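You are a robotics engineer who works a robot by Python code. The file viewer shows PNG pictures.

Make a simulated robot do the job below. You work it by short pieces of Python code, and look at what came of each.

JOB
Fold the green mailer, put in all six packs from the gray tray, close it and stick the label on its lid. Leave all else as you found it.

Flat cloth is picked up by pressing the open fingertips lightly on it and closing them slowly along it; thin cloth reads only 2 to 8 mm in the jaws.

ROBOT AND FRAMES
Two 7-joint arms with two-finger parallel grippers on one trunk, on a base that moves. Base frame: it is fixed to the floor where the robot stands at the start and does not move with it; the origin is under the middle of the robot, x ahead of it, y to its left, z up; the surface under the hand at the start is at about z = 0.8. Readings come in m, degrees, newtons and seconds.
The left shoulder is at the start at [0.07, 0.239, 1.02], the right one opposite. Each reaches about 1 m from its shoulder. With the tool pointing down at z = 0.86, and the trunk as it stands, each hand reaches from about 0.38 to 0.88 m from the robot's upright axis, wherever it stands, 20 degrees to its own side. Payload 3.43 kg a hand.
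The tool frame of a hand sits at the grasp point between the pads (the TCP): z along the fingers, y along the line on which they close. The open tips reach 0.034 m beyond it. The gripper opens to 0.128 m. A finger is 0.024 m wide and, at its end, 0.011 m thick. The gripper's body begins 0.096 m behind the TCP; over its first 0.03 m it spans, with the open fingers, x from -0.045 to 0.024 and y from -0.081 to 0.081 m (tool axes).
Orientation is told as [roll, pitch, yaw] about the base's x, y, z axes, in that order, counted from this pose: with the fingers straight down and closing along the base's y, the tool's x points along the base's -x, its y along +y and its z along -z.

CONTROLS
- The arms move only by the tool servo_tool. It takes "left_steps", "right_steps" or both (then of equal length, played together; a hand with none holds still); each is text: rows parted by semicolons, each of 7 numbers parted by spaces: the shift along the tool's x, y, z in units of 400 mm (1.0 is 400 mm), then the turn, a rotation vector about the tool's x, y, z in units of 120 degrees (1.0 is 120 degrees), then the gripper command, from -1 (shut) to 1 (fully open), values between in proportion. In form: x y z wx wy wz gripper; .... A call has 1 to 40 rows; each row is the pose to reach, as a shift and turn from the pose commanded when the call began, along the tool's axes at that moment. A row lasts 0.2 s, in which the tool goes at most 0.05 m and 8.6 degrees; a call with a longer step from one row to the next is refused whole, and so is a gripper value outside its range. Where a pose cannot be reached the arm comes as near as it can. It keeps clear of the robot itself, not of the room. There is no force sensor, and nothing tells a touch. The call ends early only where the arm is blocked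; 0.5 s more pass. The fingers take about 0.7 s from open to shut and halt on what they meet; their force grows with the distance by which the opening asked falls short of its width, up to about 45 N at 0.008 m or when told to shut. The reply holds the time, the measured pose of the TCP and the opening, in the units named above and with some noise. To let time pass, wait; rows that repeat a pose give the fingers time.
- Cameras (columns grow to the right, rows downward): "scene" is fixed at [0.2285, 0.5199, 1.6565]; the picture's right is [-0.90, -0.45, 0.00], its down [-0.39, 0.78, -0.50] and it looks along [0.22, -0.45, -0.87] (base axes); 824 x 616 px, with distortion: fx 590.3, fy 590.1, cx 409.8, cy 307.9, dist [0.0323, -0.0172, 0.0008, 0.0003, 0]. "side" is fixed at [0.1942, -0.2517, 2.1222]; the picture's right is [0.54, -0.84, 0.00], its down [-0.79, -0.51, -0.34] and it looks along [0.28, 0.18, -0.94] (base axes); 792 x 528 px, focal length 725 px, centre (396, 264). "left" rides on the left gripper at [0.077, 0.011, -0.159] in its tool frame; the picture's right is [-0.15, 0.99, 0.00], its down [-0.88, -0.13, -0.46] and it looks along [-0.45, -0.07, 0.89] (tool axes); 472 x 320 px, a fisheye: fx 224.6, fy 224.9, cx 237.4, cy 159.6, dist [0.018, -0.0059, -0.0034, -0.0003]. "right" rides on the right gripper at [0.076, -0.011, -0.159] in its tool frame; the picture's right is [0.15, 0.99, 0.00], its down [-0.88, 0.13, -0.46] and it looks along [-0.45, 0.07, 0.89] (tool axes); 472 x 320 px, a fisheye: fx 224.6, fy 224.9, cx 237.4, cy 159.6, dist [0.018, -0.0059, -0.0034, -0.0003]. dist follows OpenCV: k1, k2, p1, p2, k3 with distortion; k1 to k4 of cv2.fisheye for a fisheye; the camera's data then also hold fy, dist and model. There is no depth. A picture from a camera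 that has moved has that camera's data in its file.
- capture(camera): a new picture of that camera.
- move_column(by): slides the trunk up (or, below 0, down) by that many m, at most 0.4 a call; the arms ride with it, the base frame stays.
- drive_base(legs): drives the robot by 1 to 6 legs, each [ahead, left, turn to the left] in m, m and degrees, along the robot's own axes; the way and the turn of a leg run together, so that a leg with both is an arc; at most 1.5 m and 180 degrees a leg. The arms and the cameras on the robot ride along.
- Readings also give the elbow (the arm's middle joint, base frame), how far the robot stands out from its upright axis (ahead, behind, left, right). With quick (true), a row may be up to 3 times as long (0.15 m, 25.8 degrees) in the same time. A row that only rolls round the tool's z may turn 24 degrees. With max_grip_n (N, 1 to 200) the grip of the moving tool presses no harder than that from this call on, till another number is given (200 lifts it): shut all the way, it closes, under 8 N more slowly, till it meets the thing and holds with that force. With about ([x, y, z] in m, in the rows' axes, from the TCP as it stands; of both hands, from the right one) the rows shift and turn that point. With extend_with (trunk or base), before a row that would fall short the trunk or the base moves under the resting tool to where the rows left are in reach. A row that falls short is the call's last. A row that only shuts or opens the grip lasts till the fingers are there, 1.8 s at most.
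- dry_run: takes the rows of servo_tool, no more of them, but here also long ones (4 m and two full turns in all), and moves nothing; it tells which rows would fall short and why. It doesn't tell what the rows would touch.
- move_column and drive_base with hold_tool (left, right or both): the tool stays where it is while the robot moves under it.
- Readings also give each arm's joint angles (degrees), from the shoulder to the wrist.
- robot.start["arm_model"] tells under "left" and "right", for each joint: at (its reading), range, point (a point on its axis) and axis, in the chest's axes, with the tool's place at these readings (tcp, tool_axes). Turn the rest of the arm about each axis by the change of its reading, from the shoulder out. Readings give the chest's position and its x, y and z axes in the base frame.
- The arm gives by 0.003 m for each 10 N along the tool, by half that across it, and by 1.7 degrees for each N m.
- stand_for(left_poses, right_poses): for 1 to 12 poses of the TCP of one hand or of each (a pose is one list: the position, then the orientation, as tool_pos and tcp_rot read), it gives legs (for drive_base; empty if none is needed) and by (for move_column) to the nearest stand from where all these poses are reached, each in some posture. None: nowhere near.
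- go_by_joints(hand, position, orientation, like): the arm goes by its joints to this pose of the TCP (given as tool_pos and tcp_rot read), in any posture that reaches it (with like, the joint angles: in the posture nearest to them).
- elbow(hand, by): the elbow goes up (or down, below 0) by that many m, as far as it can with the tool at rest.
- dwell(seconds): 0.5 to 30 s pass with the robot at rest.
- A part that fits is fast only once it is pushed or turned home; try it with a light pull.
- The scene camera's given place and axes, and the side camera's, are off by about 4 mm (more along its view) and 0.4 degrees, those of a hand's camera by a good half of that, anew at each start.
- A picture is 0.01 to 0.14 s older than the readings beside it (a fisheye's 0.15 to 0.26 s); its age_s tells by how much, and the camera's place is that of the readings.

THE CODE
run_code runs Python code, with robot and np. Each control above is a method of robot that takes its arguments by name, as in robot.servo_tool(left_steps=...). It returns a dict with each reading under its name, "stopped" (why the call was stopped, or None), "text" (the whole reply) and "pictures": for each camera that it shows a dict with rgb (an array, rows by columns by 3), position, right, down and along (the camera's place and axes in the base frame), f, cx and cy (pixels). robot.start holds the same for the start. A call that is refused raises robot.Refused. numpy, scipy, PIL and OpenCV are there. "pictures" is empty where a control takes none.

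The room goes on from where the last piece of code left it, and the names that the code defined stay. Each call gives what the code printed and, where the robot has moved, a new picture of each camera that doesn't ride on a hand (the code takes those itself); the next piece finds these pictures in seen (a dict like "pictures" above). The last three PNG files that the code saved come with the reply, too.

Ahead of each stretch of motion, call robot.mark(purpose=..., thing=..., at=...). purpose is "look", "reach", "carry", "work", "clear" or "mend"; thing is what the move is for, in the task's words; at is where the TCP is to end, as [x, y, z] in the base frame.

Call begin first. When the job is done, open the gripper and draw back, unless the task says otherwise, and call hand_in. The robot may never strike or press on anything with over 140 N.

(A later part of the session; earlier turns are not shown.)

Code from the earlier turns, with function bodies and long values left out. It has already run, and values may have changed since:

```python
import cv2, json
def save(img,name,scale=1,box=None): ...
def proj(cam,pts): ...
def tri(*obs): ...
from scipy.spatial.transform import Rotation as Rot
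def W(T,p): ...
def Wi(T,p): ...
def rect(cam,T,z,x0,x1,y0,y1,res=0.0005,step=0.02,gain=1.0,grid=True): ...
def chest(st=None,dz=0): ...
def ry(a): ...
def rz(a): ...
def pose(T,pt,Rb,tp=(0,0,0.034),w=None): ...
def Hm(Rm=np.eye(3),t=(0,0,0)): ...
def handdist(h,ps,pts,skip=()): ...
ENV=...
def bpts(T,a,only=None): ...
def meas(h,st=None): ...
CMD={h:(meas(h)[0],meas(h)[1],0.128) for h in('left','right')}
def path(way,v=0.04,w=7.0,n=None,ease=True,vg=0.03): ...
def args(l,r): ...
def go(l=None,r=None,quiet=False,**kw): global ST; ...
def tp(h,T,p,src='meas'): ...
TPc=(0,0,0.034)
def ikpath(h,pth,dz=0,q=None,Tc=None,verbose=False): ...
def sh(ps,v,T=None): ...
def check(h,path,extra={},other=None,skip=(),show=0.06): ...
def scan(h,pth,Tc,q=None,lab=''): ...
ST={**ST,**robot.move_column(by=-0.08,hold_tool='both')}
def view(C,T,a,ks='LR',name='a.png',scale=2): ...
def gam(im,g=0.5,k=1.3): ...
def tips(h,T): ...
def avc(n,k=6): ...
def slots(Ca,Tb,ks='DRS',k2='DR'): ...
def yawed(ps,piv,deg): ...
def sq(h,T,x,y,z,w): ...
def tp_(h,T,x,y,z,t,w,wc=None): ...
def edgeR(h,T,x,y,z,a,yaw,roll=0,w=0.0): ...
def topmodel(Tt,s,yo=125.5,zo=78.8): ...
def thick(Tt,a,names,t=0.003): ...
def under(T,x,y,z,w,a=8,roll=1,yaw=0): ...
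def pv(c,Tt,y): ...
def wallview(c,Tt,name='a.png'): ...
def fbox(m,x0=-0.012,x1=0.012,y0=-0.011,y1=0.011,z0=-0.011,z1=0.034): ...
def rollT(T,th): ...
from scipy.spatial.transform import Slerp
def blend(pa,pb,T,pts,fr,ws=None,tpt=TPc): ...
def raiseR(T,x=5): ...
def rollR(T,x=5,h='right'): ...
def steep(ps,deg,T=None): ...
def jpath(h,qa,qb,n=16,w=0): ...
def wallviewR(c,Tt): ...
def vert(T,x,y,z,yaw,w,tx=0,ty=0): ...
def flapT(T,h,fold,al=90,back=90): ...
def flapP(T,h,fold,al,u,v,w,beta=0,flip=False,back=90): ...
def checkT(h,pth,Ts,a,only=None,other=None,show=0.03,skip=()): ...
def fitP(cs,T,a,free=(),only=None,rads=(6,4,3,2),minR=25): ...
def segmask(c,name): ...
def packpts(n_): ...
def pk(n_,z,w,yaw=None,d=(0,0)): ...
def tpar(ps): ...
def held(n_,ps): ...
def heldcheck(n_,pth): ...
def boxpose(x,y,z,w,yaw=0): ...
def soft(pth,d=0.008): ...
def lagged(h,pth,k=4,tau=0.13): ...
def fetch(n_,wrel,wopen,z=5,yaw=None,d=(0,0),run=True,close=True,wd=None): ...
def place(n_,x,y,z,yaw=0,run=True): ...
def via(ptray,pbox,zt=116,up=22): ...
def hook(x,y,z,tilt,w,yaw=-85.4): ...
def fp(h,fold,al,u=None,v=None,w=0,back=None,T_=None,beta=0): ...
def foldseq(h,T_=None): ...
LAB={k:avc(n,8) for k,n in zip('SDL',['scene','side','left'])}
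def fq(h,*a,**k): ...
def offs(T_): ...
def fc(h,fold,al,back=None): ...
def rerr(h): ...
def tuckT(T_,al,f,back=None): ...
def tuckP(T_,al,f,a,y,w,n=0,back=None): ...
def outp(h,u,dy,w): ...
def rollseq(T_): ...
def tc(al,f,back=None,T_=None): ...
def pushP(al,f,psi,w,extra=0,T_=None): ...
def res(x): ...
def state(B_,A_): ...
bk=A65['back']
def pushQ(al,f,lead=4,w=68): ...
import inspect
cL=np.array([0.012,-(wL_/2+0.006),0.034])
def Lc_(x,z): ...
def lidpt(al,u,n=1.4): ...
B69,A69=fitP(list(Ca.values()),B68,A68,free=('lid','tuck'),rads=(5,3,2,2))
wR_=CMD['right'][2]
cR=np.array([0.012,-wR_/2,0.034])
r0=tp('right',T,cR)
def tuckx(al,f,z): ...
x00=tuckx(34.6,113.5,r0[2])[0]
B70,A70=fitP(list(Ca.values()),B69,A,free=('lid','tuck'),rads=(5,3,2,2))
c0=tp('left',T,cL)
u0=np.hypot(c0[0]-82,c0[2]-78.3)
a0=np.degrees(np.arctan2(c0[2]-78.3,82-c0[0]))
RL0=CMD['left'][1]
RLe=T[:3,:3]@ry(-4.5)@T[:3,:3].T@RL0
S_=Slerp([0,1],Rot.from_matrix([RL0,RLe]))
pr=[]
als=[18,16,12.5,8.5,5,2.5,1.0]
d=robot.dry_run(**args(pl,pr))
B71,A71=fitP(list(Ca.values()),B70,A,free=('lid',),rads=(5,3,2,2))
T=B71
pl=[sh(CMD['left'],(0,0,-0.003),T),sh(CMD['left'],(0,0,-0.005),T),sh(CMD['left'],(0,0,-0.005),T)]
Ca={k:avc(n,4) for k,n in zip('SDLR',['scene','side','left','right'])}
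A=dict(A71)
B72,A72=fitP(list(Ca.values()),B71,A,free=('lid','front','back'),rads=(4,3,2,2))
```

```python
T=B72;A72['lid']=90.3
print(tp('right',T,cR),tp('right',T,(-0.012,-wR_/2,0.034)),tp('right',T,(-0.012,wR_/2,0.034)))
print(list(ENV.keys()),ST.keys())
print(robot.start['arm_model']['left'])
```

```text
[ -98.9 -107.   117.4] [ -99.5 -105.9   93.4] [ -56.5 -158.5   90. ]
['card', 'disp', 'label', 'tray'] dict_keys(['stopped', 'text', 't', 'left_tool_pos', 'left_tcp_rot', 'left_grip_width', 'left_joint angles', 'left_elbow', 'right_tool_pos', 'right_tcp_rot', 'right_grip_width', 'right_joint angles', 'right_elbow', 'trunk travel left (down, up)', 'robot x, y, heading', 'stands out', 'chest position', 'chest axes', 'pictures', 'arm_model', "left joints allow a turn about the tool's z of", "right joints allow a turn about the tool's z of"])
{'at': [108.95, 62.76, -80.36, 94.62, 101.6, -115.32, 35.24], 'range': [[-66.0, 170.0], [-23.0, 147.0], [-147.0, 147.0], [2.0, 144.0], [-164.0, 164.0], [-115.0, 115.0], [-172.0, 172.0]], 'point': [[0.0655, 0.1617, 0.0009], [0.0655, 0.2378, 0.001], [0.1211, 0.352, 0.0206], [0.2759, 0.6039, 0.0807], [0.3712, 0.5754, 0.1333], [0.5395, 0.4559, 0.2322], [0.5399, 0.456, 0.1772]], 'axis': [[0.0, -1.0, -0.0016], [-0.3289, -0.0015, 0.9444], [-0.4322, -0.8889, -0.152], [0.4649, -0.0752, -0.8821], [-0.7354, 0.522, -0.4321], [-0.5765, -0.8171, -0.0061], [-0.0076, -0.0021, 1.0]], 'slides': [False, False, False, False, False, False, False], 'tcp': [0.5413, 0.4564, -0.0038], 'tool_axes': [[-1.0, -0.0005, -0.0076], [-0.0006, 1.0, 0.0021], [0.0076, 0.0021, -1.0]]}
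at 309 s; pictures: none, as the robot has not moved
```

```python
Rr0=CMD['right'][1];ER=CMD['right'][0]-meas('right')[0]
def Rpitch(p): return Rr0@Rot.from_rotvec([0,-np.radians(p),0]).as_matrix()
print(np.round(T[:3,:3].T@Rpitch(12),2))
def Rc_(x,y,z,p):
    R_=Rpitch(p);return (W(T,np.array([x,y,z])/1000)-R_@cR+ER*0.5,R_,wR_)
pr=[Rc_(-99,-103,104,4),Rc_(-98,-97,84,9),Rc_(-94,-92,73,13),Rc_(-87,-91,71,14),Rc_(-82,-91,71,14)]
for p in pr: print([np.round(Wi(T,p[0]+p[1]@np.array(c))*1000,1) for c in (cR,(-0.012,-wR_/2,0.034),(0.012,wR_/2,0.034))])
check('right',pr,extra={'box':bpts(T,A72,['oR','sR'])},other=[CMD['left']])
print(robot.dry_run(**args(None,pr))['text'][:200])
ikpath('right',pr)
```

```text
[[ 0.19  0.63  0.75]
 [ 0.09 -0.77  0.63]
 [ 0.98 -0.05 -0.2 ]]
[array([-100.6, -103. ,  103.4]), array([-102.6, -103.1,   79.5]), array([ -57.7, -155.6,  100.2])]
[array([-99.6, -97. ,  83.4]), array([-103.2,  -98.4,   59.7]), array([ -56.7, -149.6,   80.2])]
[array([-95.6, -92. ,  72.4]), array([-100.4,  -94.5,   49. ]), array([ -52.7, -144.6,   69.2])]
[array([-88.6, -91. ,  70.4]), array([-93.7, -93.7,  47.1]), array([ -45.7, -143.6,   67.2])]
[array([-83.6, -91. ,  70.4]), array([-88.7, -93.7,  47.1]), array([ -40.7, -143.6,   67.2])]
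Traceback (most recent call last):
  File "code206", line 8, in <module>
    check('right',pr,extra={'box':bpts(T,A72,['oR','sR'])},other=[CMD['left']])
    ~~~~~^^^^^^^^^^^^^^^^^^^^^^^^^^^^^^^^^^^^^^^^^^^^^^^^^^^^^^^^^^^^^^^^^^^^^^
  File "code32", line 8, in check
    for n,pts in {**ENV,**extra}.items(): c[n]=handdist(h,ps,pts,skip if n in extra else ())
                                               ~~~~~~~~^^^^^^^^^^^^^^^^^^^^^^^^^^^^^^^^^^^^^
  File "code10", line 36, in handdist
    q=(pts-ps[0])@ps[1];best=(9,None)
       ~~~^~~~~~
TypeError: unsupported operand type(s) for -: 'dict' and 'float'
at 309 s; pictures: none, as the robot has not moved
```

```python
bp=lambda T_,A_,only: np.vstack(list(bpts(T_,A_,only).values()))
pr=[Rc_(-99,-103,104,4),Rc_(-98,-97,84,9),Rc_(-93,-92,73,13),Rc_(-86,-91,71,14),Rc_(-80.8,-91,71,14)]
r=check('right',pr,extra={'box':bp(T,A72,['oR','sR'])},other=[CMD['left']])
d=robot.dry_run(**args(None,pr))['text'][:200];print(d)
ikpath('right',pr)
if r['box'][0]>0.004 and r['table'][0]>0.012 and 'every row' in d:
    robot.mark(purpose='work',thing='front wall of the green mailer',at=[float(v) for v in pr[-1][0]])
    go(None,pr)
    Ca={k:avc(n,4) for k,n in zip('SDLR',['scene','side','left','right'])}
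    A=dict(A72);A['front']=89
    B73,A73=fitP(list(Ca.values()),B72,A,free=('front',),rads=(4,3,2,2));print(tp('right',B73,cR))
    save(np.vstack([gam(Ca['L']['rgb']),gam(Ca['R']['rgb'])]),'b.png',3)
    save(gam(Ca['D']['rgb']),'d.png',5,(170,210,420,400))
```

```text
right {'table': (0.0421, '', 2), 'box': (0.0181, 'f+', 3)}
every row is in reach
right dz 0 err 0.0 margins [ 98.  79.  24.  19.  93.  70. 116.] elbow zmin 1.098 last q [  72.   56. -123.  123.  -56.  -40.  -55.]
left pos [0.4233 0.1141 0.9136] err mm(box) [-1.9  0.8  3.2] rot err [-0.14 -0.21 -0.21] w 0.11 q [ 85.   7. -91.  76.  84. -87.  70.] elb [0.1572, 0.3338, 1.1683]
right pos [ 0.369  -0.0281  0.8689] err mm(box) [-1.9  1.1  1.2] rot err [-0.08  0.04  0.32] w 0.0681 q [  71.   57. -120.  124.  -55.  -39.  -57.] elb [0.3183, -0.5177, 1.1097]
t 310.0 chest [-0.1918, -0.1016, 1.21]
fitP [2.4 1.2 0.5] {'front': 86.9} [131, 159, 116, 213] 0.41 (array([151.7, -24.1,   2.2]), 3.2)
[-87.6 -90.   71.6]
at 310 s; pictures: scene, side, b.png, d.png
```

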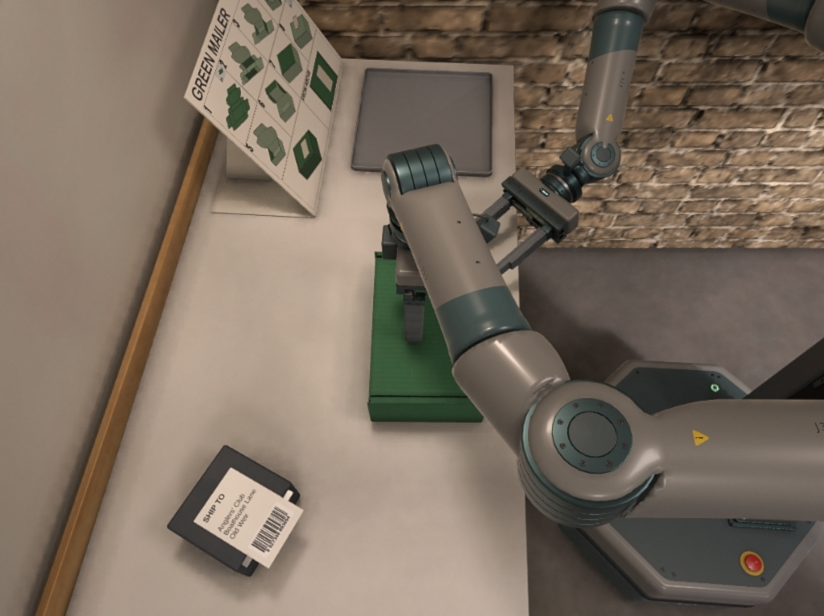

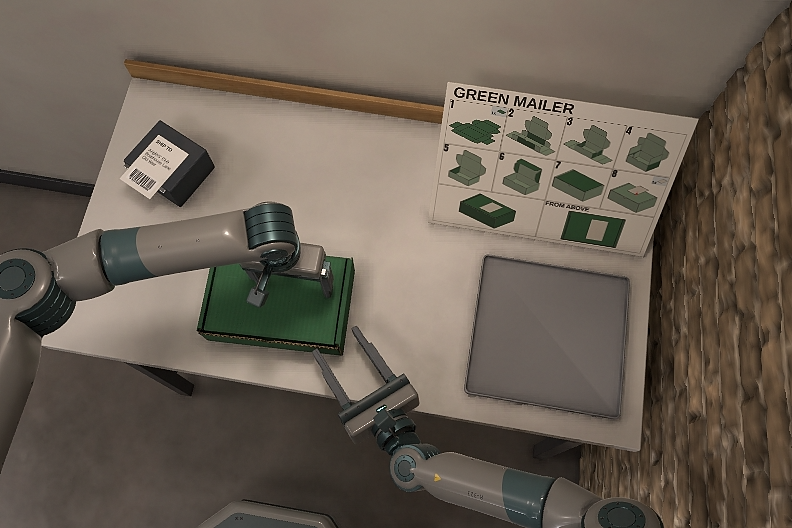

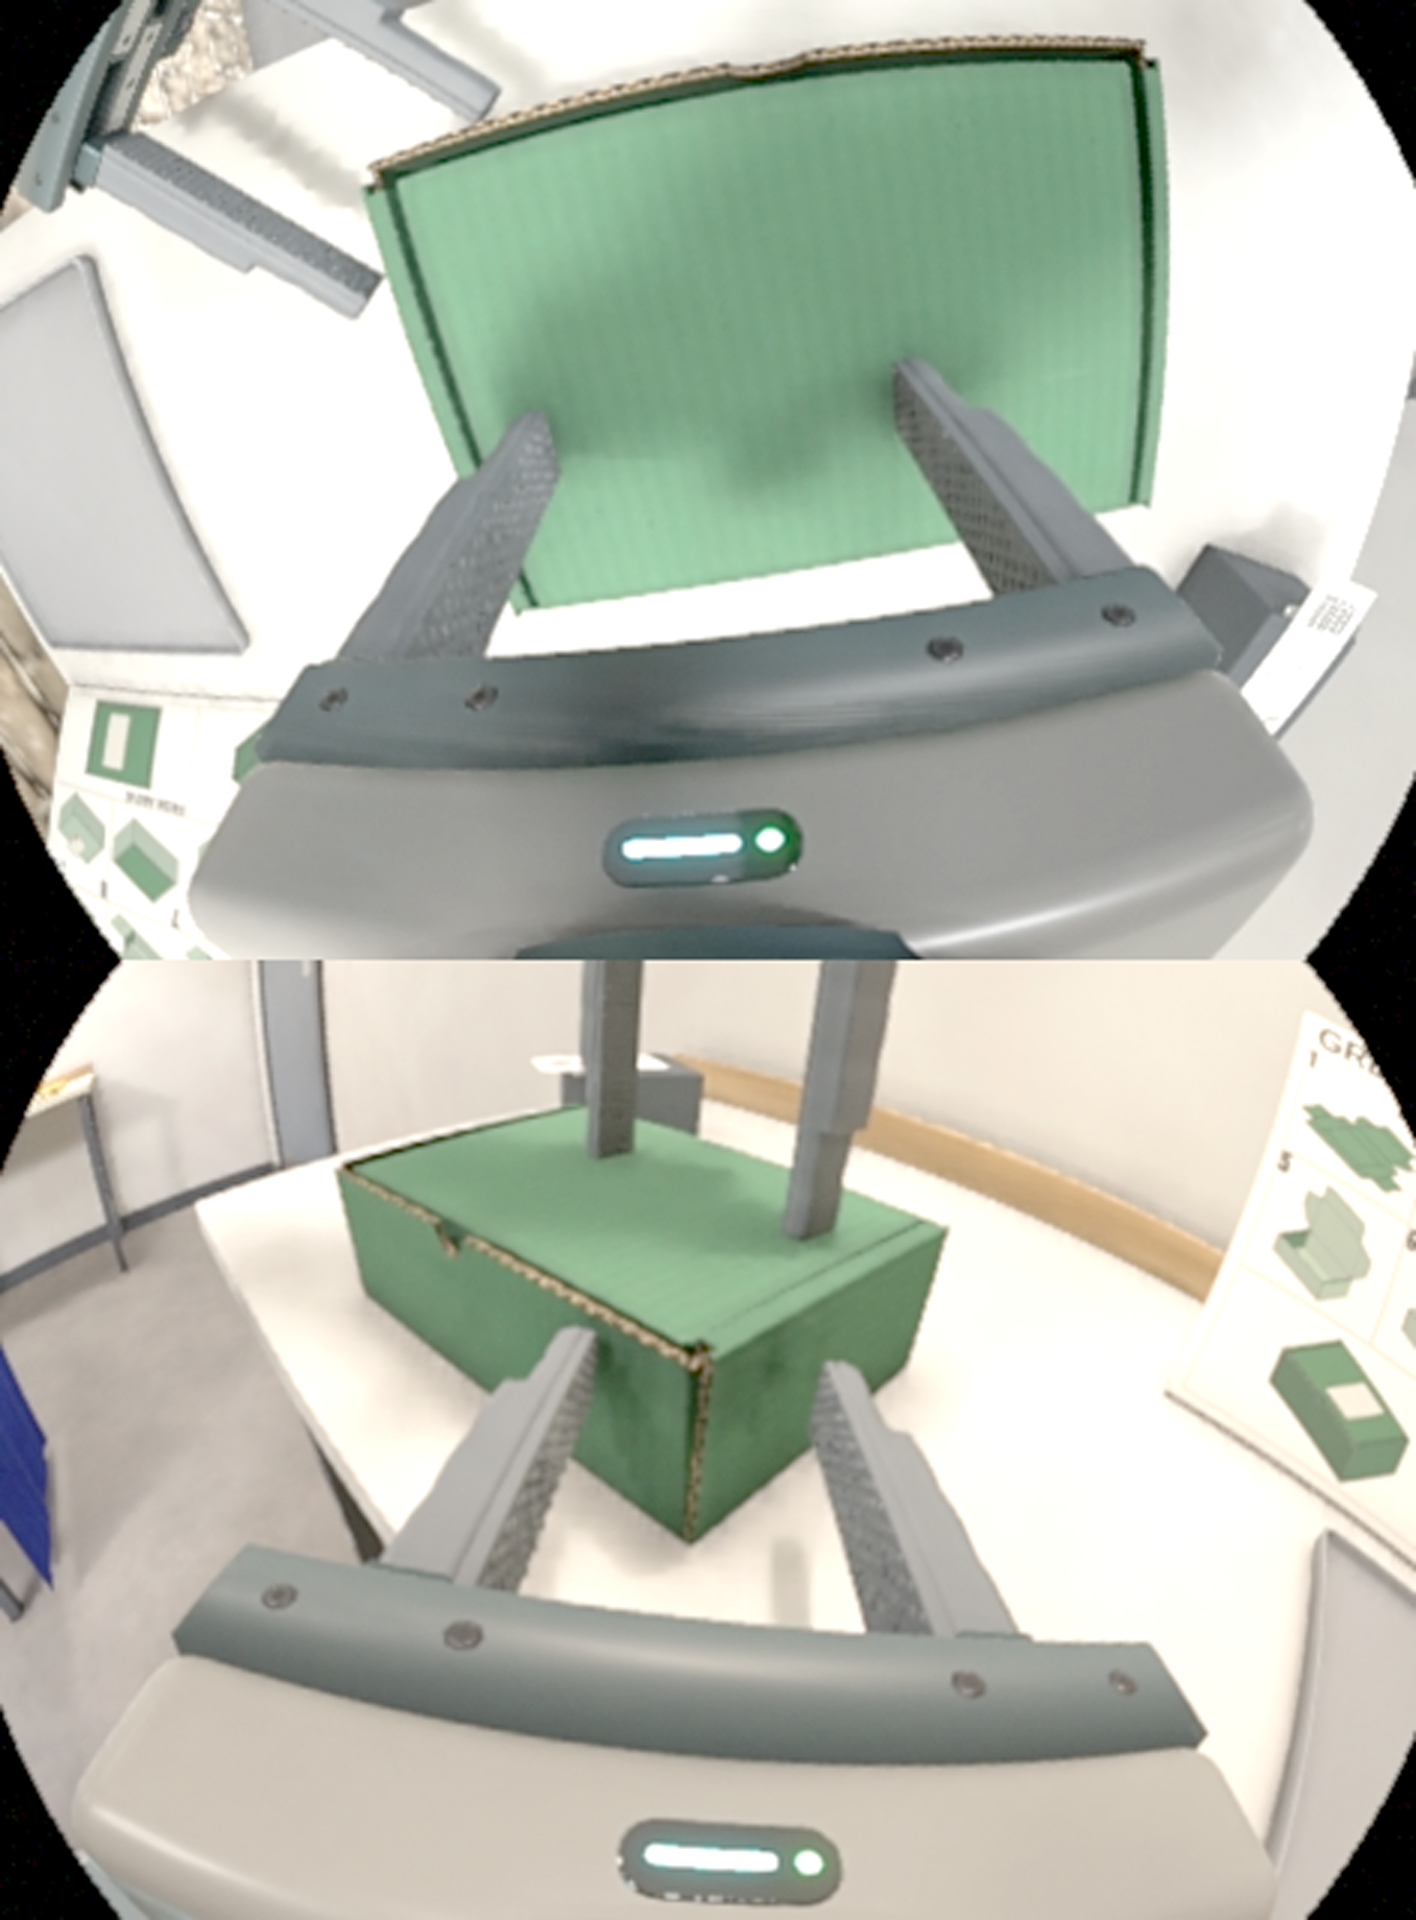

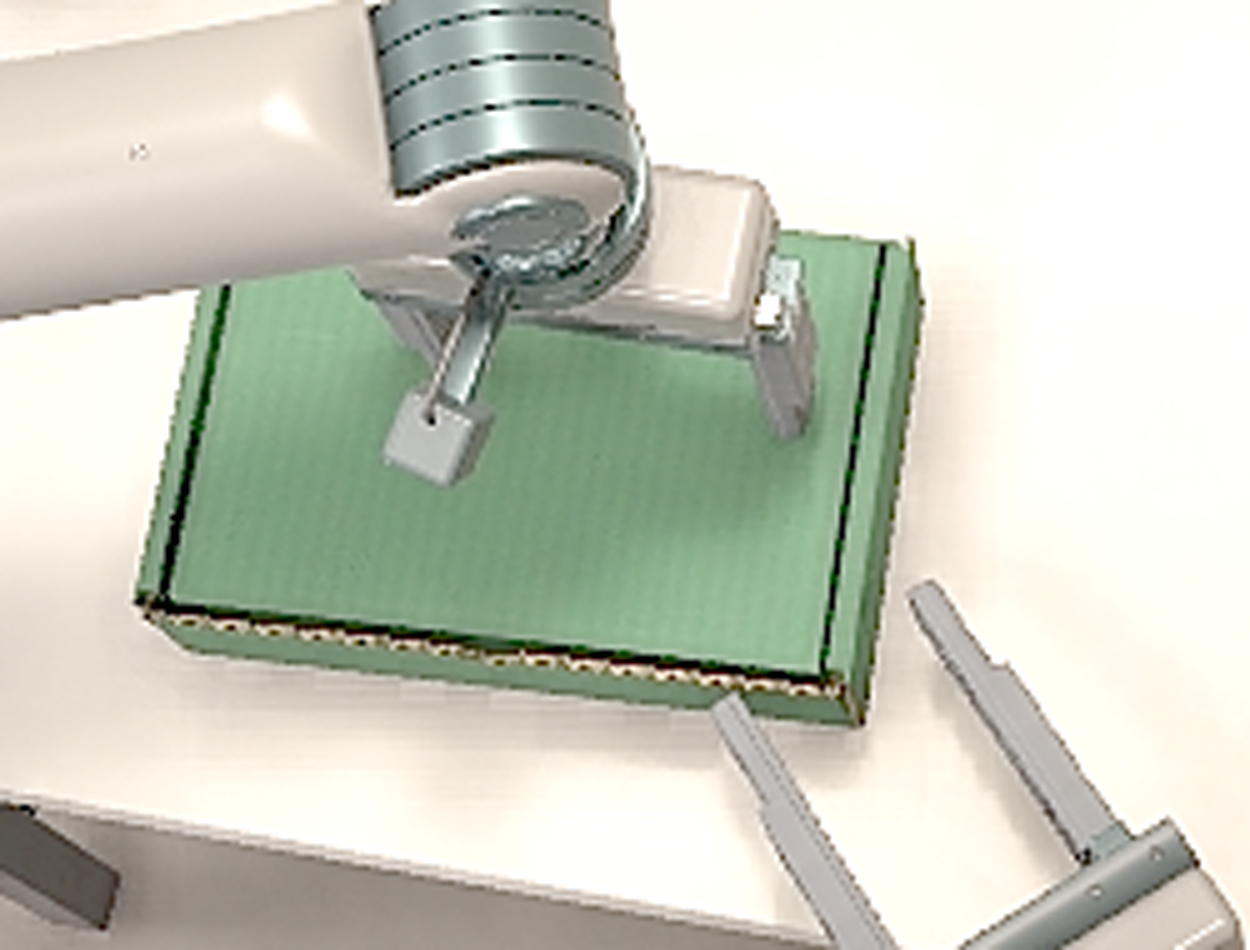

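```python
T=B73;A73['lid']=90.3
LAB['S2']=Ca['S'];LAB['D2']=Ca['D'];LAB['L4']=Ca['L'];LAB['R4']=Ca['R']
Lb0=np.array([[0.4208,0.5219,0.869],[0.418,0.447,0.869],[0.532,0.444,0.869],[0.5348,0.519,0.869]])
ims=[]
for k in ['S2','D2','L','L2','L3','L4','R3','R4']:
    c=LAB[k];p=proj(c,Lb0);m=p.mean(0);h=max(np.ptp(p[:,0]),np.ptp(p[:,1]))*0.62+4
    s=460/(2*h);M=np.array([[s,0,230-s*m[0]],[0,s,230-s*m[1]]])
    im=cv2.warpAffine(np.clip(c['rgb'],0,255).astype(np.uint8),M,(460,460),flags=cv2.INTER_CUBIC)
    for q in p: cv2.circle(im,tuple(np.round(M@np.r_[q,1]).astype(int)),3,(255,0,0),-1)
    cv2.putText(im,k,(5,20),0,0.7,(255,255,0),2);ims.append(im)
save(np.vstack([np.hstack(ims[:4]),np.hstack(ims[4:])]),'a.png')
```

```text
at 310 s; pictures: a.png
```

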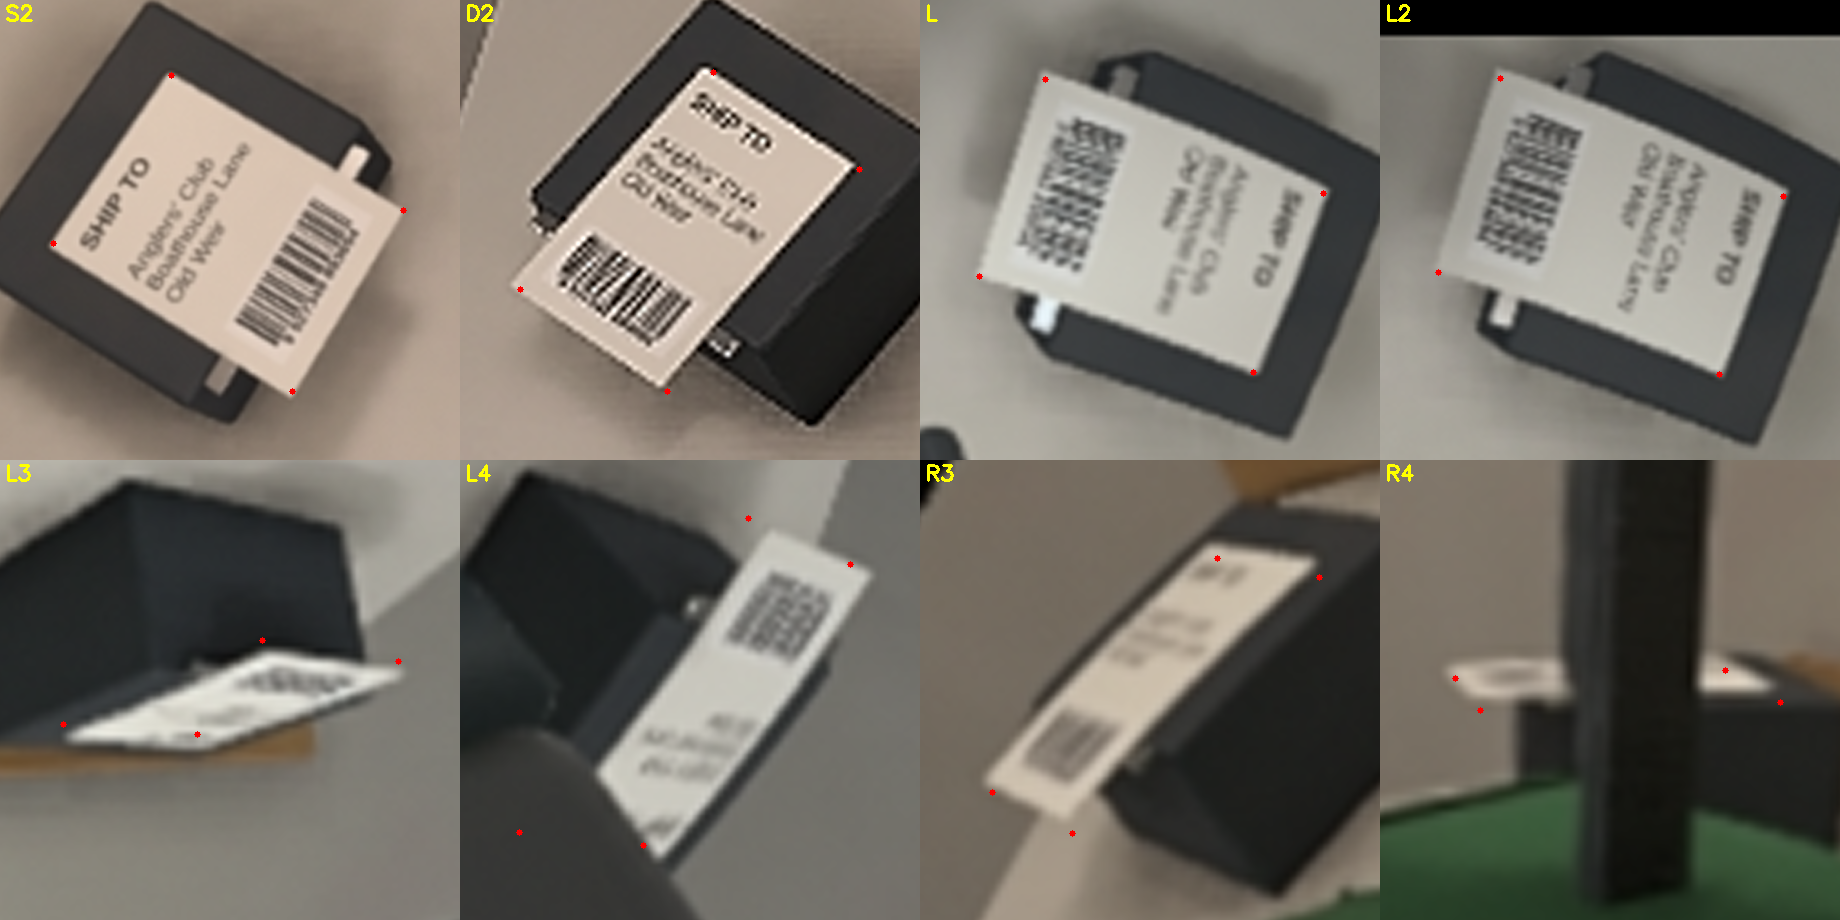

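```python
picks={'S2':[(293,398),(404,211),(169,73),(49,247)],'D2':[(52,285),(203,388),(398,165),(246,66)],'L':[(123,69),(58,275),(336,375),(410,190)],'L2':[(119,68),(55,270),(342,376),(410,191)],
'L3':[(407,216),(272,190),(63,281),(200,290)],'L4':[(414,113),(309,69),None,(197,399)],'R3':[(63,322),(146,358),(398,100),(292,83)],'R4':[(66,206),(92,237),(397,227),(335,197)]}
def untile(k,q):
    p=proj(LAB[k],Lb0);m=p.mean(0);h=max(np.ptp(p[:,0]),np.ptp(p[:,1]))*0.62+4;s=460/(2*h);return (np.array(q,float)-230)/s+m
LC=[]
for i in range(4):
    p,e=tri(*[(LAB[k],untile(k,v[i])) for k,v in picks.items() if v[i] is not None]);LC.append(p);print(i,np.round(p,4),e)
LC=np.array(LC);print([round(np.linalg.norm(LC[i]-LC[(i+1)%4])*1000,1) for i in range(4)])
ax=(LC[2]+LC[3]-LC[0]-LC[1]);hd=np.degrees(np.arctan2(ax[1],ax[0]));print('heading',hd)
TL=Hm(rz(hd),np.r_[(LC[0]+LC[1])[:2]/2,LC[:,2].mean()]);print(TL[:3,3],np.round(Wi(TL,LC)*1000,1))
# dispenser points
for nm,d in {'top front-right':{'S2':(357,116),'D2':(297,346),'L':(133,358),'L2':(133,352),'R3':(241,293)},'top front-left':{'S2':(190,405),'D2':(71,190),'L':(232,51),'L2':(225,52)},
 'top back-right':{'S2':(152,2),'L':(369,439),'L2':(376,446)},'roller right end':{'S2':(362,150),'D2':(268,350),'L':(123,328),'L2':(120,322),'R3':(210,305)},'foot front-right':{'D2':(352,427),'L3':(128,20),'R3':(357,437),'L4':(68,12)}}.items():
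    p,e=tri(*[(LAB[k],untile(k,q)) for k,q in d.items()]);print(nm,np.round(Wi(TL,p)*1000,1),e)
save(np.hstack([rect(LAB[k],TL,0,-0.03,0.15,-0.075,0.075,0.00035,0.02,1.3) for k in ('S2','D2','L2')]),'a.png')
ims=[]
for k in ['L3','L4','R3']:
    c=LAB[k];p=proj(c,np.vstack([Lb0,Lb0-[0,0,0.07]]));m=p.mean(0);h=max(np.ptp(p[:,0]),np.ptp(p[:,1]))*0.62+4
    s=600/(2*h);M=np.array([[s,0,300-s*m[0]],[0,s,300-s*m[1]]])
    ims.append(cv2.warpAffine((255*(c['rgb']/255.)**0.45).astype(np.uint8),M,(600,600),flags=cv2.INTER_CUBIC))
save(np.hstack(ims),'b.png')
```

```text
0 [0.4187 0.5237 0.8748] [0.0008, 0.0016, 0.0009, 0.0002, 0.0003, 0.0026, 0.0024, 0.0013]
1 [0.4167 0.4477 0.8741] [0.0003, 0.0014, 0.0002, 0.0005, 0.0018, 0.0022, 0.0029, 0.0016]
2 [0.5316 0.4435 0.8749] [0.001, 0.0012, 0.0007, 0.0008, 0.0013, 0.0024, 0.0012]
3 [0.5336 0.5201 0.8754] [0.0009, 0.001, 0.0005, 0.0005, 0.0015, 0.001, 0.0026, 0.0034]
[np.float64(76.1), np.float64(115.0), np.float64(76.7), np.float64(115.0)]
heading -1.9240290756466134
[0.4177 0.4857 0.8748] [[ -0.3  38.   -0. ]
 [  0.3 -38.   -0.7]
 [115.3 -38.3   0.1]
 [114.7  38.3   0.6]]
top front-right [ 35.3 -58.3   0.1] [0.0022, 0.0013, 0.0008, 0.0008, 0.0015]
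top front-left [33.8 58.9 -2.6] [0.0016, 0.0016, 0.0005, 0.0003]
top back-right [139.4 -57.4  -0.2] [0.0006, 0.0008, 0.0002]
roller right end [ 27.4 -49.1  -0. ] [0.0006, 0.001, 0.0014, 0.0003, 0.001]
foot front-right [ 34.4 -58.4 -72.7] [0.0014, 0.0014, 0.0022, 0.0022]
at 310 s; pictures: a.png, b.png
```

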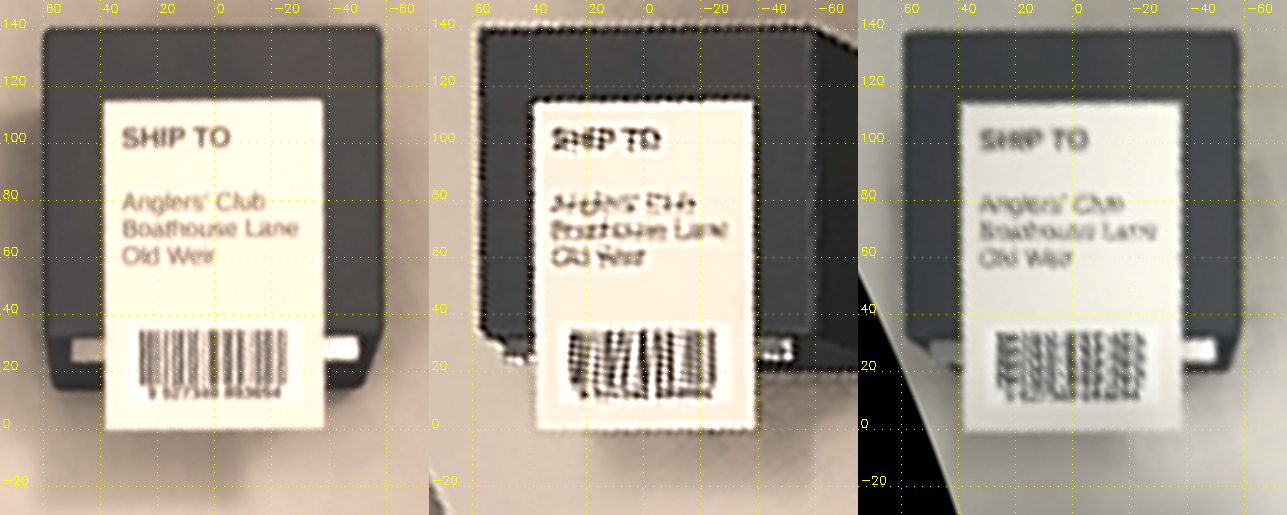

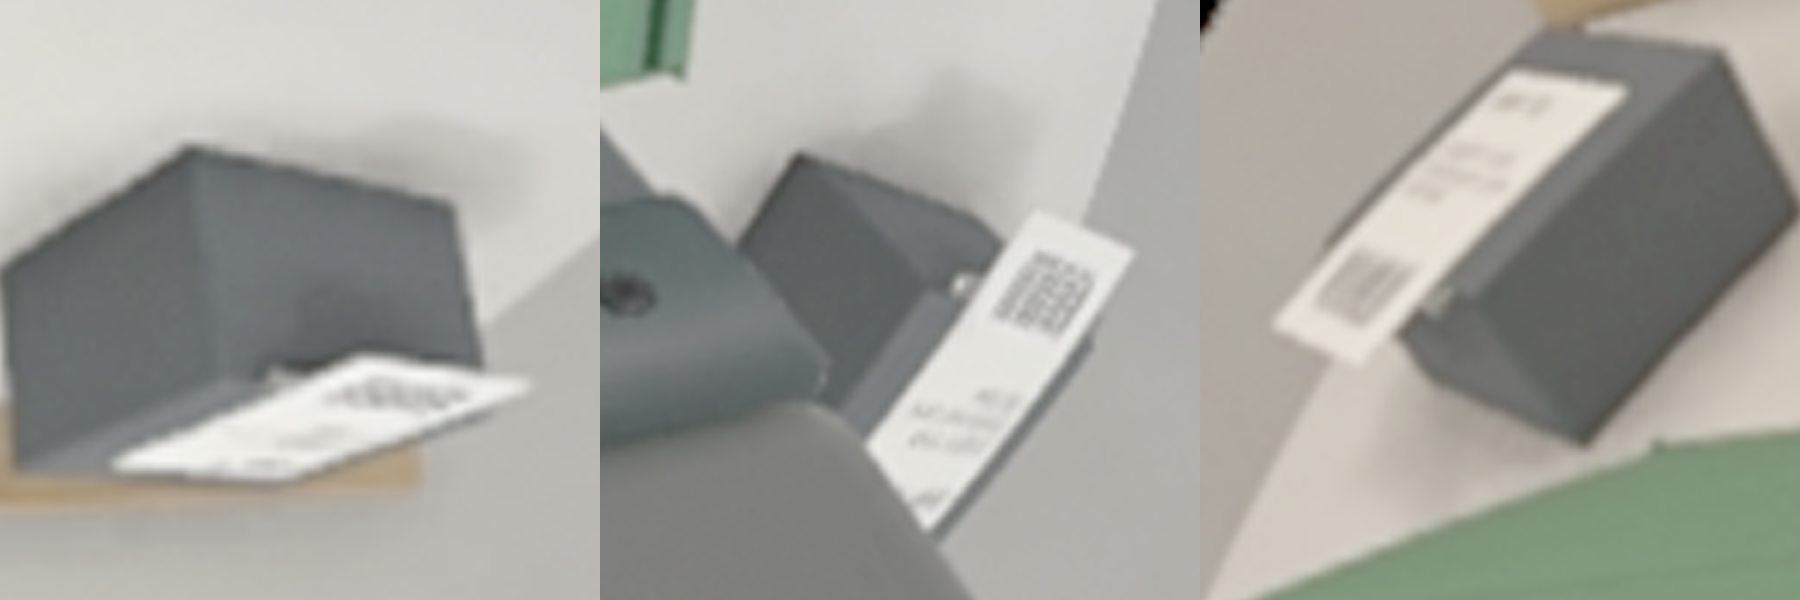

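```python
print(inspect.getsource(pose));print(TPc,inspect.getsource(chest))
g_=np.stack(np.meshgrid(np.linspace(0.034,0.14,14),np.linspace(-0.059,0.059,15),np.linspace(-0.074,-0.001,10)),-1).reshape(-1,3)
ENV['disp']=W(TL,np.vstack([g_,[[0.024,y,-0.004] for y in np.linspace(-0.05,0.05,21)]]))
ENV['label']=W(TL,np.stack(np.meshgrid(np.linspace(0,0.115,24),np.linspace(-0.038,0.038,16),[0]),-1).reshape(-1,3))
def hor(T_,x,y,z,t,side,w,yaw=0):
    zz=np.array([np.cos(np.radians(t)),0,-np.sin(np.radians(t))]);xx=np.array([0,side*1.,0]);Rb_=rz(yaw)@np.stack([xx,np.cross(zz,xx),zz],1)
    return pose(T_,np.array([x,y,z])/1000,Rb_,TPc,w/1000)
Tc=chest()
for side in (1,-1):
    pre=hor(TL,-25,0,4,8,side,24);pk=hor(TL,18,0,0,8,side,24);up=hor(TL,-5,0,45,8,side,0);pc=hor(T,-37,-19,96,10,side,0)
    print('side',side,'turn',np.degrees(Rot.from_matrix(CMD['left'][1].T@pre[1]).magnitude()))
    l0=CMD['left'];way=[l0,sh(l0,(0,0,0.03),T)]+blend(l0,pre,TL,[Wi(TL,W(T,np.array([0.02,0.12,0.17])))*1000,(-55,-10,40)],[0.45,0.9])+[pre,pk]
    p1=path(way,v=0.045,w=8)
    q=scan('left',p1,Tc,lab='pick');q=scan('left',path([pk,up,pc]),Tc,q,lab='place')
    ikpath('left',p1+path([pk,up,pc]),verbose=False)
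    print(len(p1),robot.dry_run(**args(p1,None))['text'][:300])
    check('left',p1)
```

```text
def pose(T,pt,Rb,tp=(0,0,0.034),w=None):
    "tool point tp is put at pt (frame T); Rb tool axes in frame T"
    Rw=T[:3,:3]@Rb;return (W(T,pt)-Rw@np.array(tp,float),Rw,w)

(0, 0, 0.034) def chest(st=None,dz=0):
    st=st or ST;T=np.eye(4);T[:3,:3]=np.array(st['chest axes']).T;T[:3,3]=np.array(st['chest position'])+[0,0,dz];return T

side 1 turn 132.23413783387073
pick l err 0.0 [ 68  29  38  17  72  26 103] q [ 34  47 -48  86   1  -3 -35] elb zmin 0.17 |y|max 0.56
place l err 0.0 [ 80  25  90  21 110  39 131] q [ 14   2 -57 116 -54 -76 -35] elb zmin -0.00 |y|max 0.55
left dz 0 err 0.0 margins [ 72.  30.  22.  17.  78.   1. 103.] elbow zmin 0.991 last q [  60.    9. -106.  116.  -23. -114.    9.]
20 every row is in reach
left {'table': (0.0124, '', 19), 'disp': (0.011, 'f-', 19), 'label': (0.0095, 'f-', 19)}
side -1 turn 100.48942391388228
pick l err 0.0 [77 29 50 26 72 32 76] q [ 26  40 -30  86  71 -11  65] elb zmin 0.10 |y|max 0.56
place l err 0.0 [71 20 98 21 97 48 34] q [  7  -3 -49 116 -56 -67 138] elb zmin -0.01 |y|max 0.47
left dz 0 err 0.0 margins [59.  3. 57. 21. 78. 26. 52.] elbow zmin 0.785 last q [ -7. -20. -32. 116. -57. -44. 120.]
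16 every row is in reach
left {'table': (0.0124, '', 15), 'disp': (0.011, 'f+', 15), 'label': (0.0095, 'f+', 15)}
at 310 s; pictures: scene, side
```

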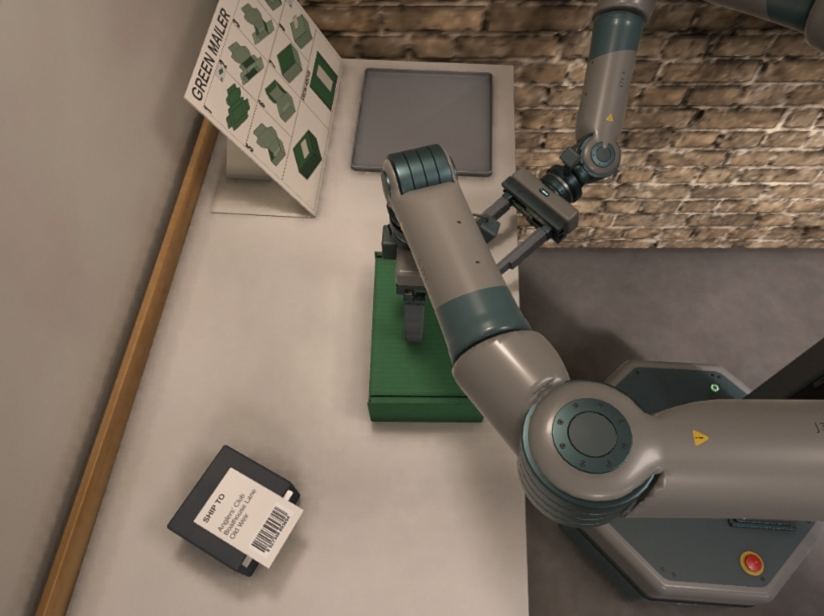

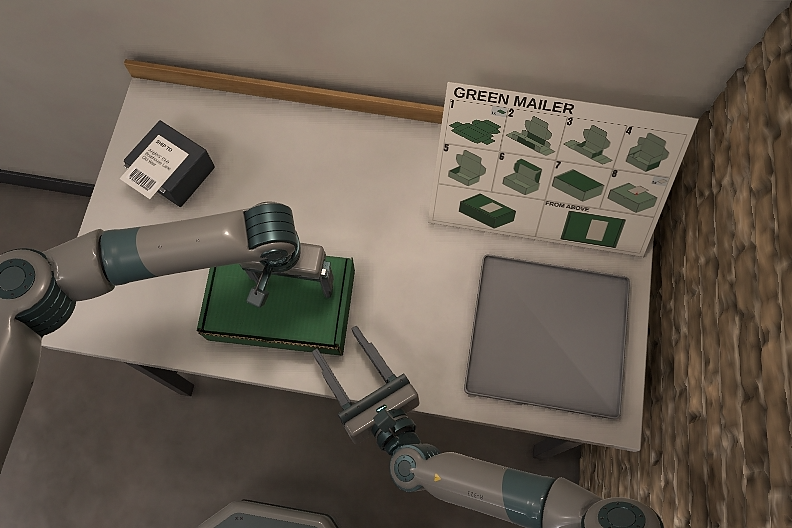

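```python
BX=bp(T,A73,['lid','front','back','oL','oR','sL','sR'])
pre=hor(TL,-22,0,3.5,8,-1,24)
l0=CMD['left']
way=[l0,sh(l0,(0,0.003,0.025),T)]+blend(l0,pre,TL,[Wi(TL,W(T,np.array([0.015,0.10,0.165])))*1000,(-62,-40,52),(-45,-4,13)],[0.38,0.8,0.97])+[pre]
p1=path(way,v=0.044,w=7.8);print(len(p1))
ikpath('left',p1+[hor(TL,18,0,0,8,-1,24)],verbose=True)
print([round(handdist('left',p,BX)[0]*1000) for p in p1])
pin=vert(T,35,-19,112,180,36);r0_=CMD['right']
print('R turn',np.degrees(Rot.from_matrix(r0_[1].T@pin[1]).magnitude()))
wr1=[r0_,sh(r0_,(-0.012,-0.006,0.008),T)]+blend(r0_,pin,T,[(-80,-135,110),(-30,-150,135)],[0.2,0.5])
pr1=path(wr1,v=0.03,w=6);print(len(pr1))
pr2=path([pr1[-1]]+blend(r0_,pin,T,[(15,-80,135)],[0.85])+[pin])
scan('right',pr1+pr2,Tc);ikpath('right',pr1+pr2)
print([round(handdist('right',p,BX)[0]*1000) for p in pr1])
pr1p=pr1+[pr1[-1]]*(len(p1)-len(pr1))
check('left',p1,other=pr1p);check('right',pr1p,other=p1)
print(robot.dry_run(**args(p1,pr1p))['text'][:300])
```

```text
16
[ 86.   7. -90.  75.  86. -88.  69.] 0.0 [0.1613 0.3289 1.1803]
[ 87.  13. -88.  83.  86. -87.  74.] 0.0 [0.1398 0.3693 1.1918]
[ 87.  20. -85.  93.  83. -83.  80.] 0.0 [0.1092 0.4123 1.1901]
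[ 85.  27. -83. 100.  80. -79.  85.] 0.0 [0.0758 0.4486 1.1839]
[ 84.  33. -82. 107.  77. -75.  89.] 0.0 [0.0397 0.4795 1.1749]
[ 81.  39. -80. 112.  73. -70.  93.] 0.0 [0.0009 0.5054 1.1639]
[ 78.  45. -78. 115.  69. -64.  95.] 0.0 [-0.0407  0.5265  1.1516]
[ 74.  51. -76. 116.  66. -57.  95.] 0.0 [-0.0861  0.5432  1.1395]
[ 70.  56. -75. 116.  64. -48.  95.] 0.0 [-0.1282  0.5536  1.1301]
[ 65.  61. -73. 114.  62. -39.  95.] 0.0 [-0.164   0.5589  1.1224]
[ 60.  64. -72. 111.  60. -29.  96.] 0.0 [-0.1922  0.5602  1.1139]
[ 54.  65. -69. 108.  55. -20. 100.] 0.0 [-0.2114  0.5574  1.0989]
[ 43.  64. -59. 105.  47. -14. 106.] 0.0 [-0.2249  0.547   1.065 ]
[ 31.  59. -47. 101.  40. -10. 108.] 0.0 [-0.2313  0.5257  1.0162]
[ 25.  52. -39.  95.  37.  -6. 108.] 0.0 [-0.2217  0.4965  0.967 ]
[ 26.  49. -39.  92.  37.  -5. 107.] 0.0 [-0.2071  0.4885  0.9564]
[ 32.  46. -44.  86.  37.  -4. 107.] 0.0 [-0.1664  0.4852  0.958 ]
left dz 0 err 0.0 margins [83. 30. 57. 28. 78. 27. 64.] elbow zmin 0.956 last q [ 32.  46. -44.  86.  37.  -4. 107.]
[17, 42, 51, 55, 58, 58, 62, 74, 92, 116, 137, 159, 173, 183, 188, 180]
R turn 83.45509029627807
9
 r err 0.0 [77 37 49  6 71 31 53] q [  92   14  -98   78   93  -84 -119] elb zmin 0.24 |y|max 0.63
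right dz 0 err 0.0 margins [45. 29.  1.  6. 43. 54. 45.] elbow zmin 1.113 last q [ 110.    6. -130.   78.  121.  -61. -127.]
[12, 17, 22, 30, 36, 42, 48, 51, 52]
left {'table': (0.0159, '', 15), 'disp': (0.0479, 'f+', 15), 'label': (0.0251, 'f+', 15)}
right {'table': (0.0504, '', 0)}
every row is in reach
at 310 s; pictures: scene, side
```

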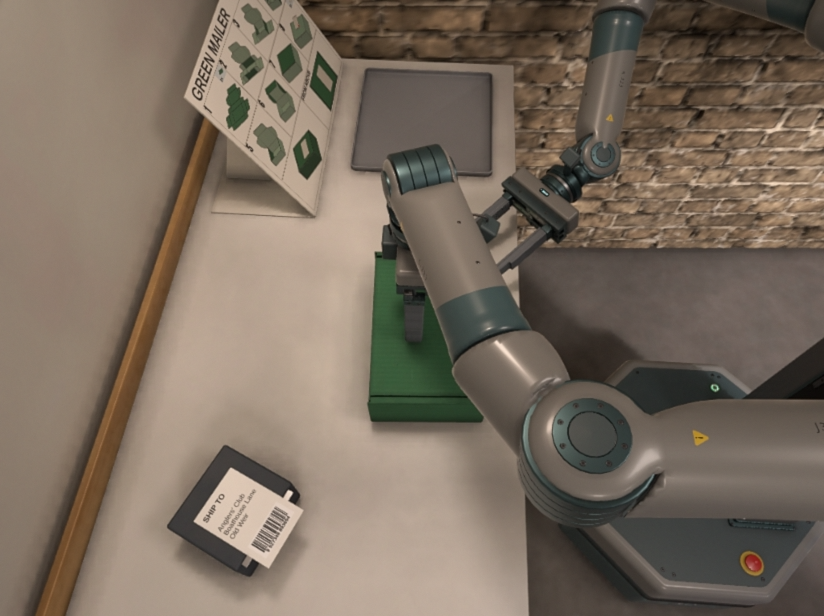

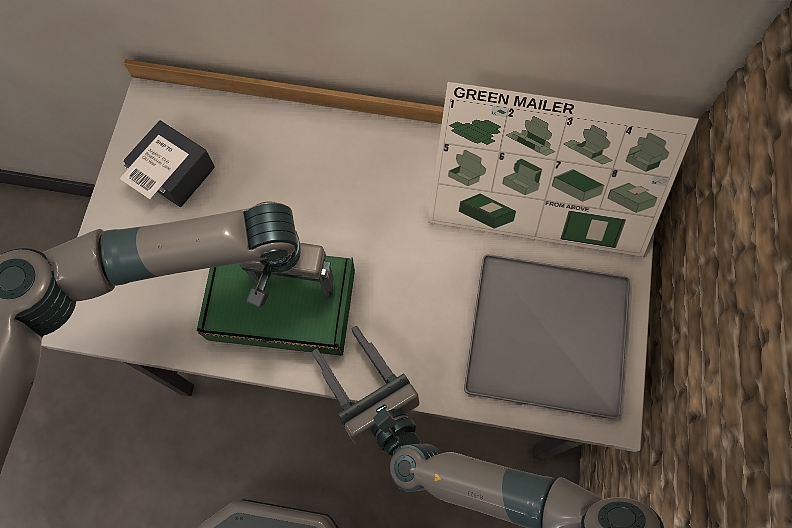

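```python
for yw in (-15,-22):
    pk=hor(TL,15,6,0,8,-1,24,yw);pre=(pk[0]-pk[1][:,2]*0.04,pk[1],pk[2])
    tipw=lambda ps,T_:Wi(T_,ps[0]+ps[1]@np.array(TPc))*1000
    e=tipw(pre,TL)
    way=[l0,sh(l0,(0,0.003,0.025),T)]+blend(l0,pre,TL,[Wi(TL,W(T,np.array([0.015,0.10,0.165])))*1000,e+(-38,-35,50),e+(-21,4,10)],[0.36,0.78,0.97])+[pre]
    p1=path(way,v=0.044,w=7.8);print(len(p1),np.degrees(Rot.from_matrix(CMD['left'][1].T@pre[1]).magnitude()))
    up=sh(pk,(-0.02,0,0.045),TL);pc=hor(T,-40,-13,97,10,-1,0,yw)
    ikpath('left',p1[:]+[pk]+path([pk,up,pc]),verbose=(yw==-22))
    q=scan('left',p1,Tc,lab='pick');q=scan('left',path([pk,up,pc]),Tc,q,lab='place')
    check('left',p1+[pk],other=pr1p)
    print(robot.dry_run(**args(p1+[pk],pr1p))['text'][:300])
```

```text
15 93.35015646434536
left dz 0 err 0.0 margins [83. 30. 57. 18. 13. 27. 89.] elbow zmin 0.894 last q [ 39.  21. -83. 123. 144.  83. -15.]
pick l err 0.0 [77 30 50 34 72 32 89] q [ 23  25   5  77  91 -55  23] elb zmin 0.07 |y|max 0.56
place l err 0.0 [ 69  26 106  18  74  61  49] q [  4   3 -41 123 -35 -54 123] elb zmin -0.02 |y|max 0.46
left {'table': (0.0124, '', 15), 'disp': (0.0111, 'f+', 15), 'label': (0.0094, 'f+', 15)}
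every row is in reach
15 90.5158341293983
[ 86.   7. -90.  75.  86. -88.  69.] 0.0 [0.1612 0.3291 1.1809]
[ 87.  14. -87.  84.  86. -87.  72.] 0.0 [0.1364 0.3747 1.1908]
[ 86.  22. -84.  93.  85. -82.  76.] 0.0 [0.099  0.4243 1.1866]
[ 84.  30. -81. 100.  84. -77.  79.] 0.0 [0.0571 0.4654 1.1775]
[ 82.  37. -79. 106.  83. -72.  79.] 0.0 [0.0112 0.499  1.1658]
[ 78.  44. -76. 108.  83. -65.  77.] 0.0 [-0.0368  0.5248  1.1525]
[ 74.  50. -74. 107.  85. -58.  71.] 0.0 [-0.0799  0.5413  1.1412]
[ 71.  55. -71. 104.  90. -52.  64.] 0.0 [-0.1155  0.5507  1.1316]
[ 66.  58. -68. 100.  96. -47.  55.] 0.0 [-0.1441  0.5553  1.1214]
[ 61.  60. -64.  95. 105. -43.  45.] 0.0 [-0.1661  0.5557  1.1074]
[ 53.  60. -58.  89. 115. -40.  32.] 0.0 [-0.1821  0.5513  1.0848]
[ 45.  59. -50.  84. 125. -39.  21.] 0.0 [-0.1905  0.5417  1.0549]
[ 38.  55. -42.  78. 133. -39.  11.] 0.0 [-0.1889  0.5251  1.0181]
[ 34.  48. -35.  71. 138. -41.   3.] 0.0 [-0.1732  0.5005  0.9786]
[ 34.  46. -34.  68. 138. -41.   1.] 0.0 [-0.158   0.4913  0.9687]
[ 38.  41. -37.  64. 136. -40.   1.] 0.0 [-0.1233  0.4797  0.9644]
[ 38.  44. -37.  68. 136. -39.   4.] 0.0 [-0.1362  0.4897  0.9735]
[ 36.  49. -38.  76. 136. -35.   8.] 0.0 [-0.1654  0.5045  0.9867]
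[ 32.  52. -40.  87. 135. -24.  12.] 0.0 [-0.195   0.5098  0.9896]
[ 33.  55. -47.  96. 133. -12.  17.] 0.0 [-0.2079  0.5179  1.002 ]
[ 39.  58. -61. 104. 135.   2.  17.] 0.0 [-0.2042  0.5302  1.0262]
[ 44.  58. -71. 110. 143.  15.  11.] 0.0 [-0.1906  0.5345  1.0377]
[ 46.  56. -76. 116. 148.  26.   5.] 0.0 [-0.1737  0.5303  1.0325]
[ 46.  52. -79. 120. 150.  36.   1.] 0.0 [-0.1533  0.5196  1.0173]
[ 46.  47. -80. 123. 152.  46.  -3.] 0.0 [-0.13    0.5025  0.9959]
[ 44.  42. -81. 125. 151.  56.  -7.] 0.0 [-0.1051  0.4783  0.9708]
[ 43.  35. -82. 126. 150.  64. -10.] 0.0 [-0.0802  0.447   0.9443]
[ 41.  29. -83. 125. 148.  72. -13.] 0.0 [-0.0569  0.4093  0.9188]
[ 40.  26. -83. 125. 147.  75. -14.] 0.0 [-0.0484  0.3927  0.9094]
left dz 0 err 0.0 margins [83. 30. 57. 18. 12. 27. 93.] elbow zmin 0.909 last q [ 40.  26. -83. 125. 147.  75. -14.]
pick l err 0.0 [78 30 50 36 67 32 92] q [ 28  26   5  68  97 -64  15] elb zmin 0.09 |y|max 0.55
place l err 0.0 [ 70  28 109  18  69  54  56] q [  4   5 -38 125 -23 -49 116] elb zmin -0.02 |y|max 0.46
left {'table': (0.0124, '', 15), 'disp': (0.0102, 'f+', 15), 'label': (0.0092, 'f+', 15)}
every row is in reach
at 310 s; pictures: scene, side
```

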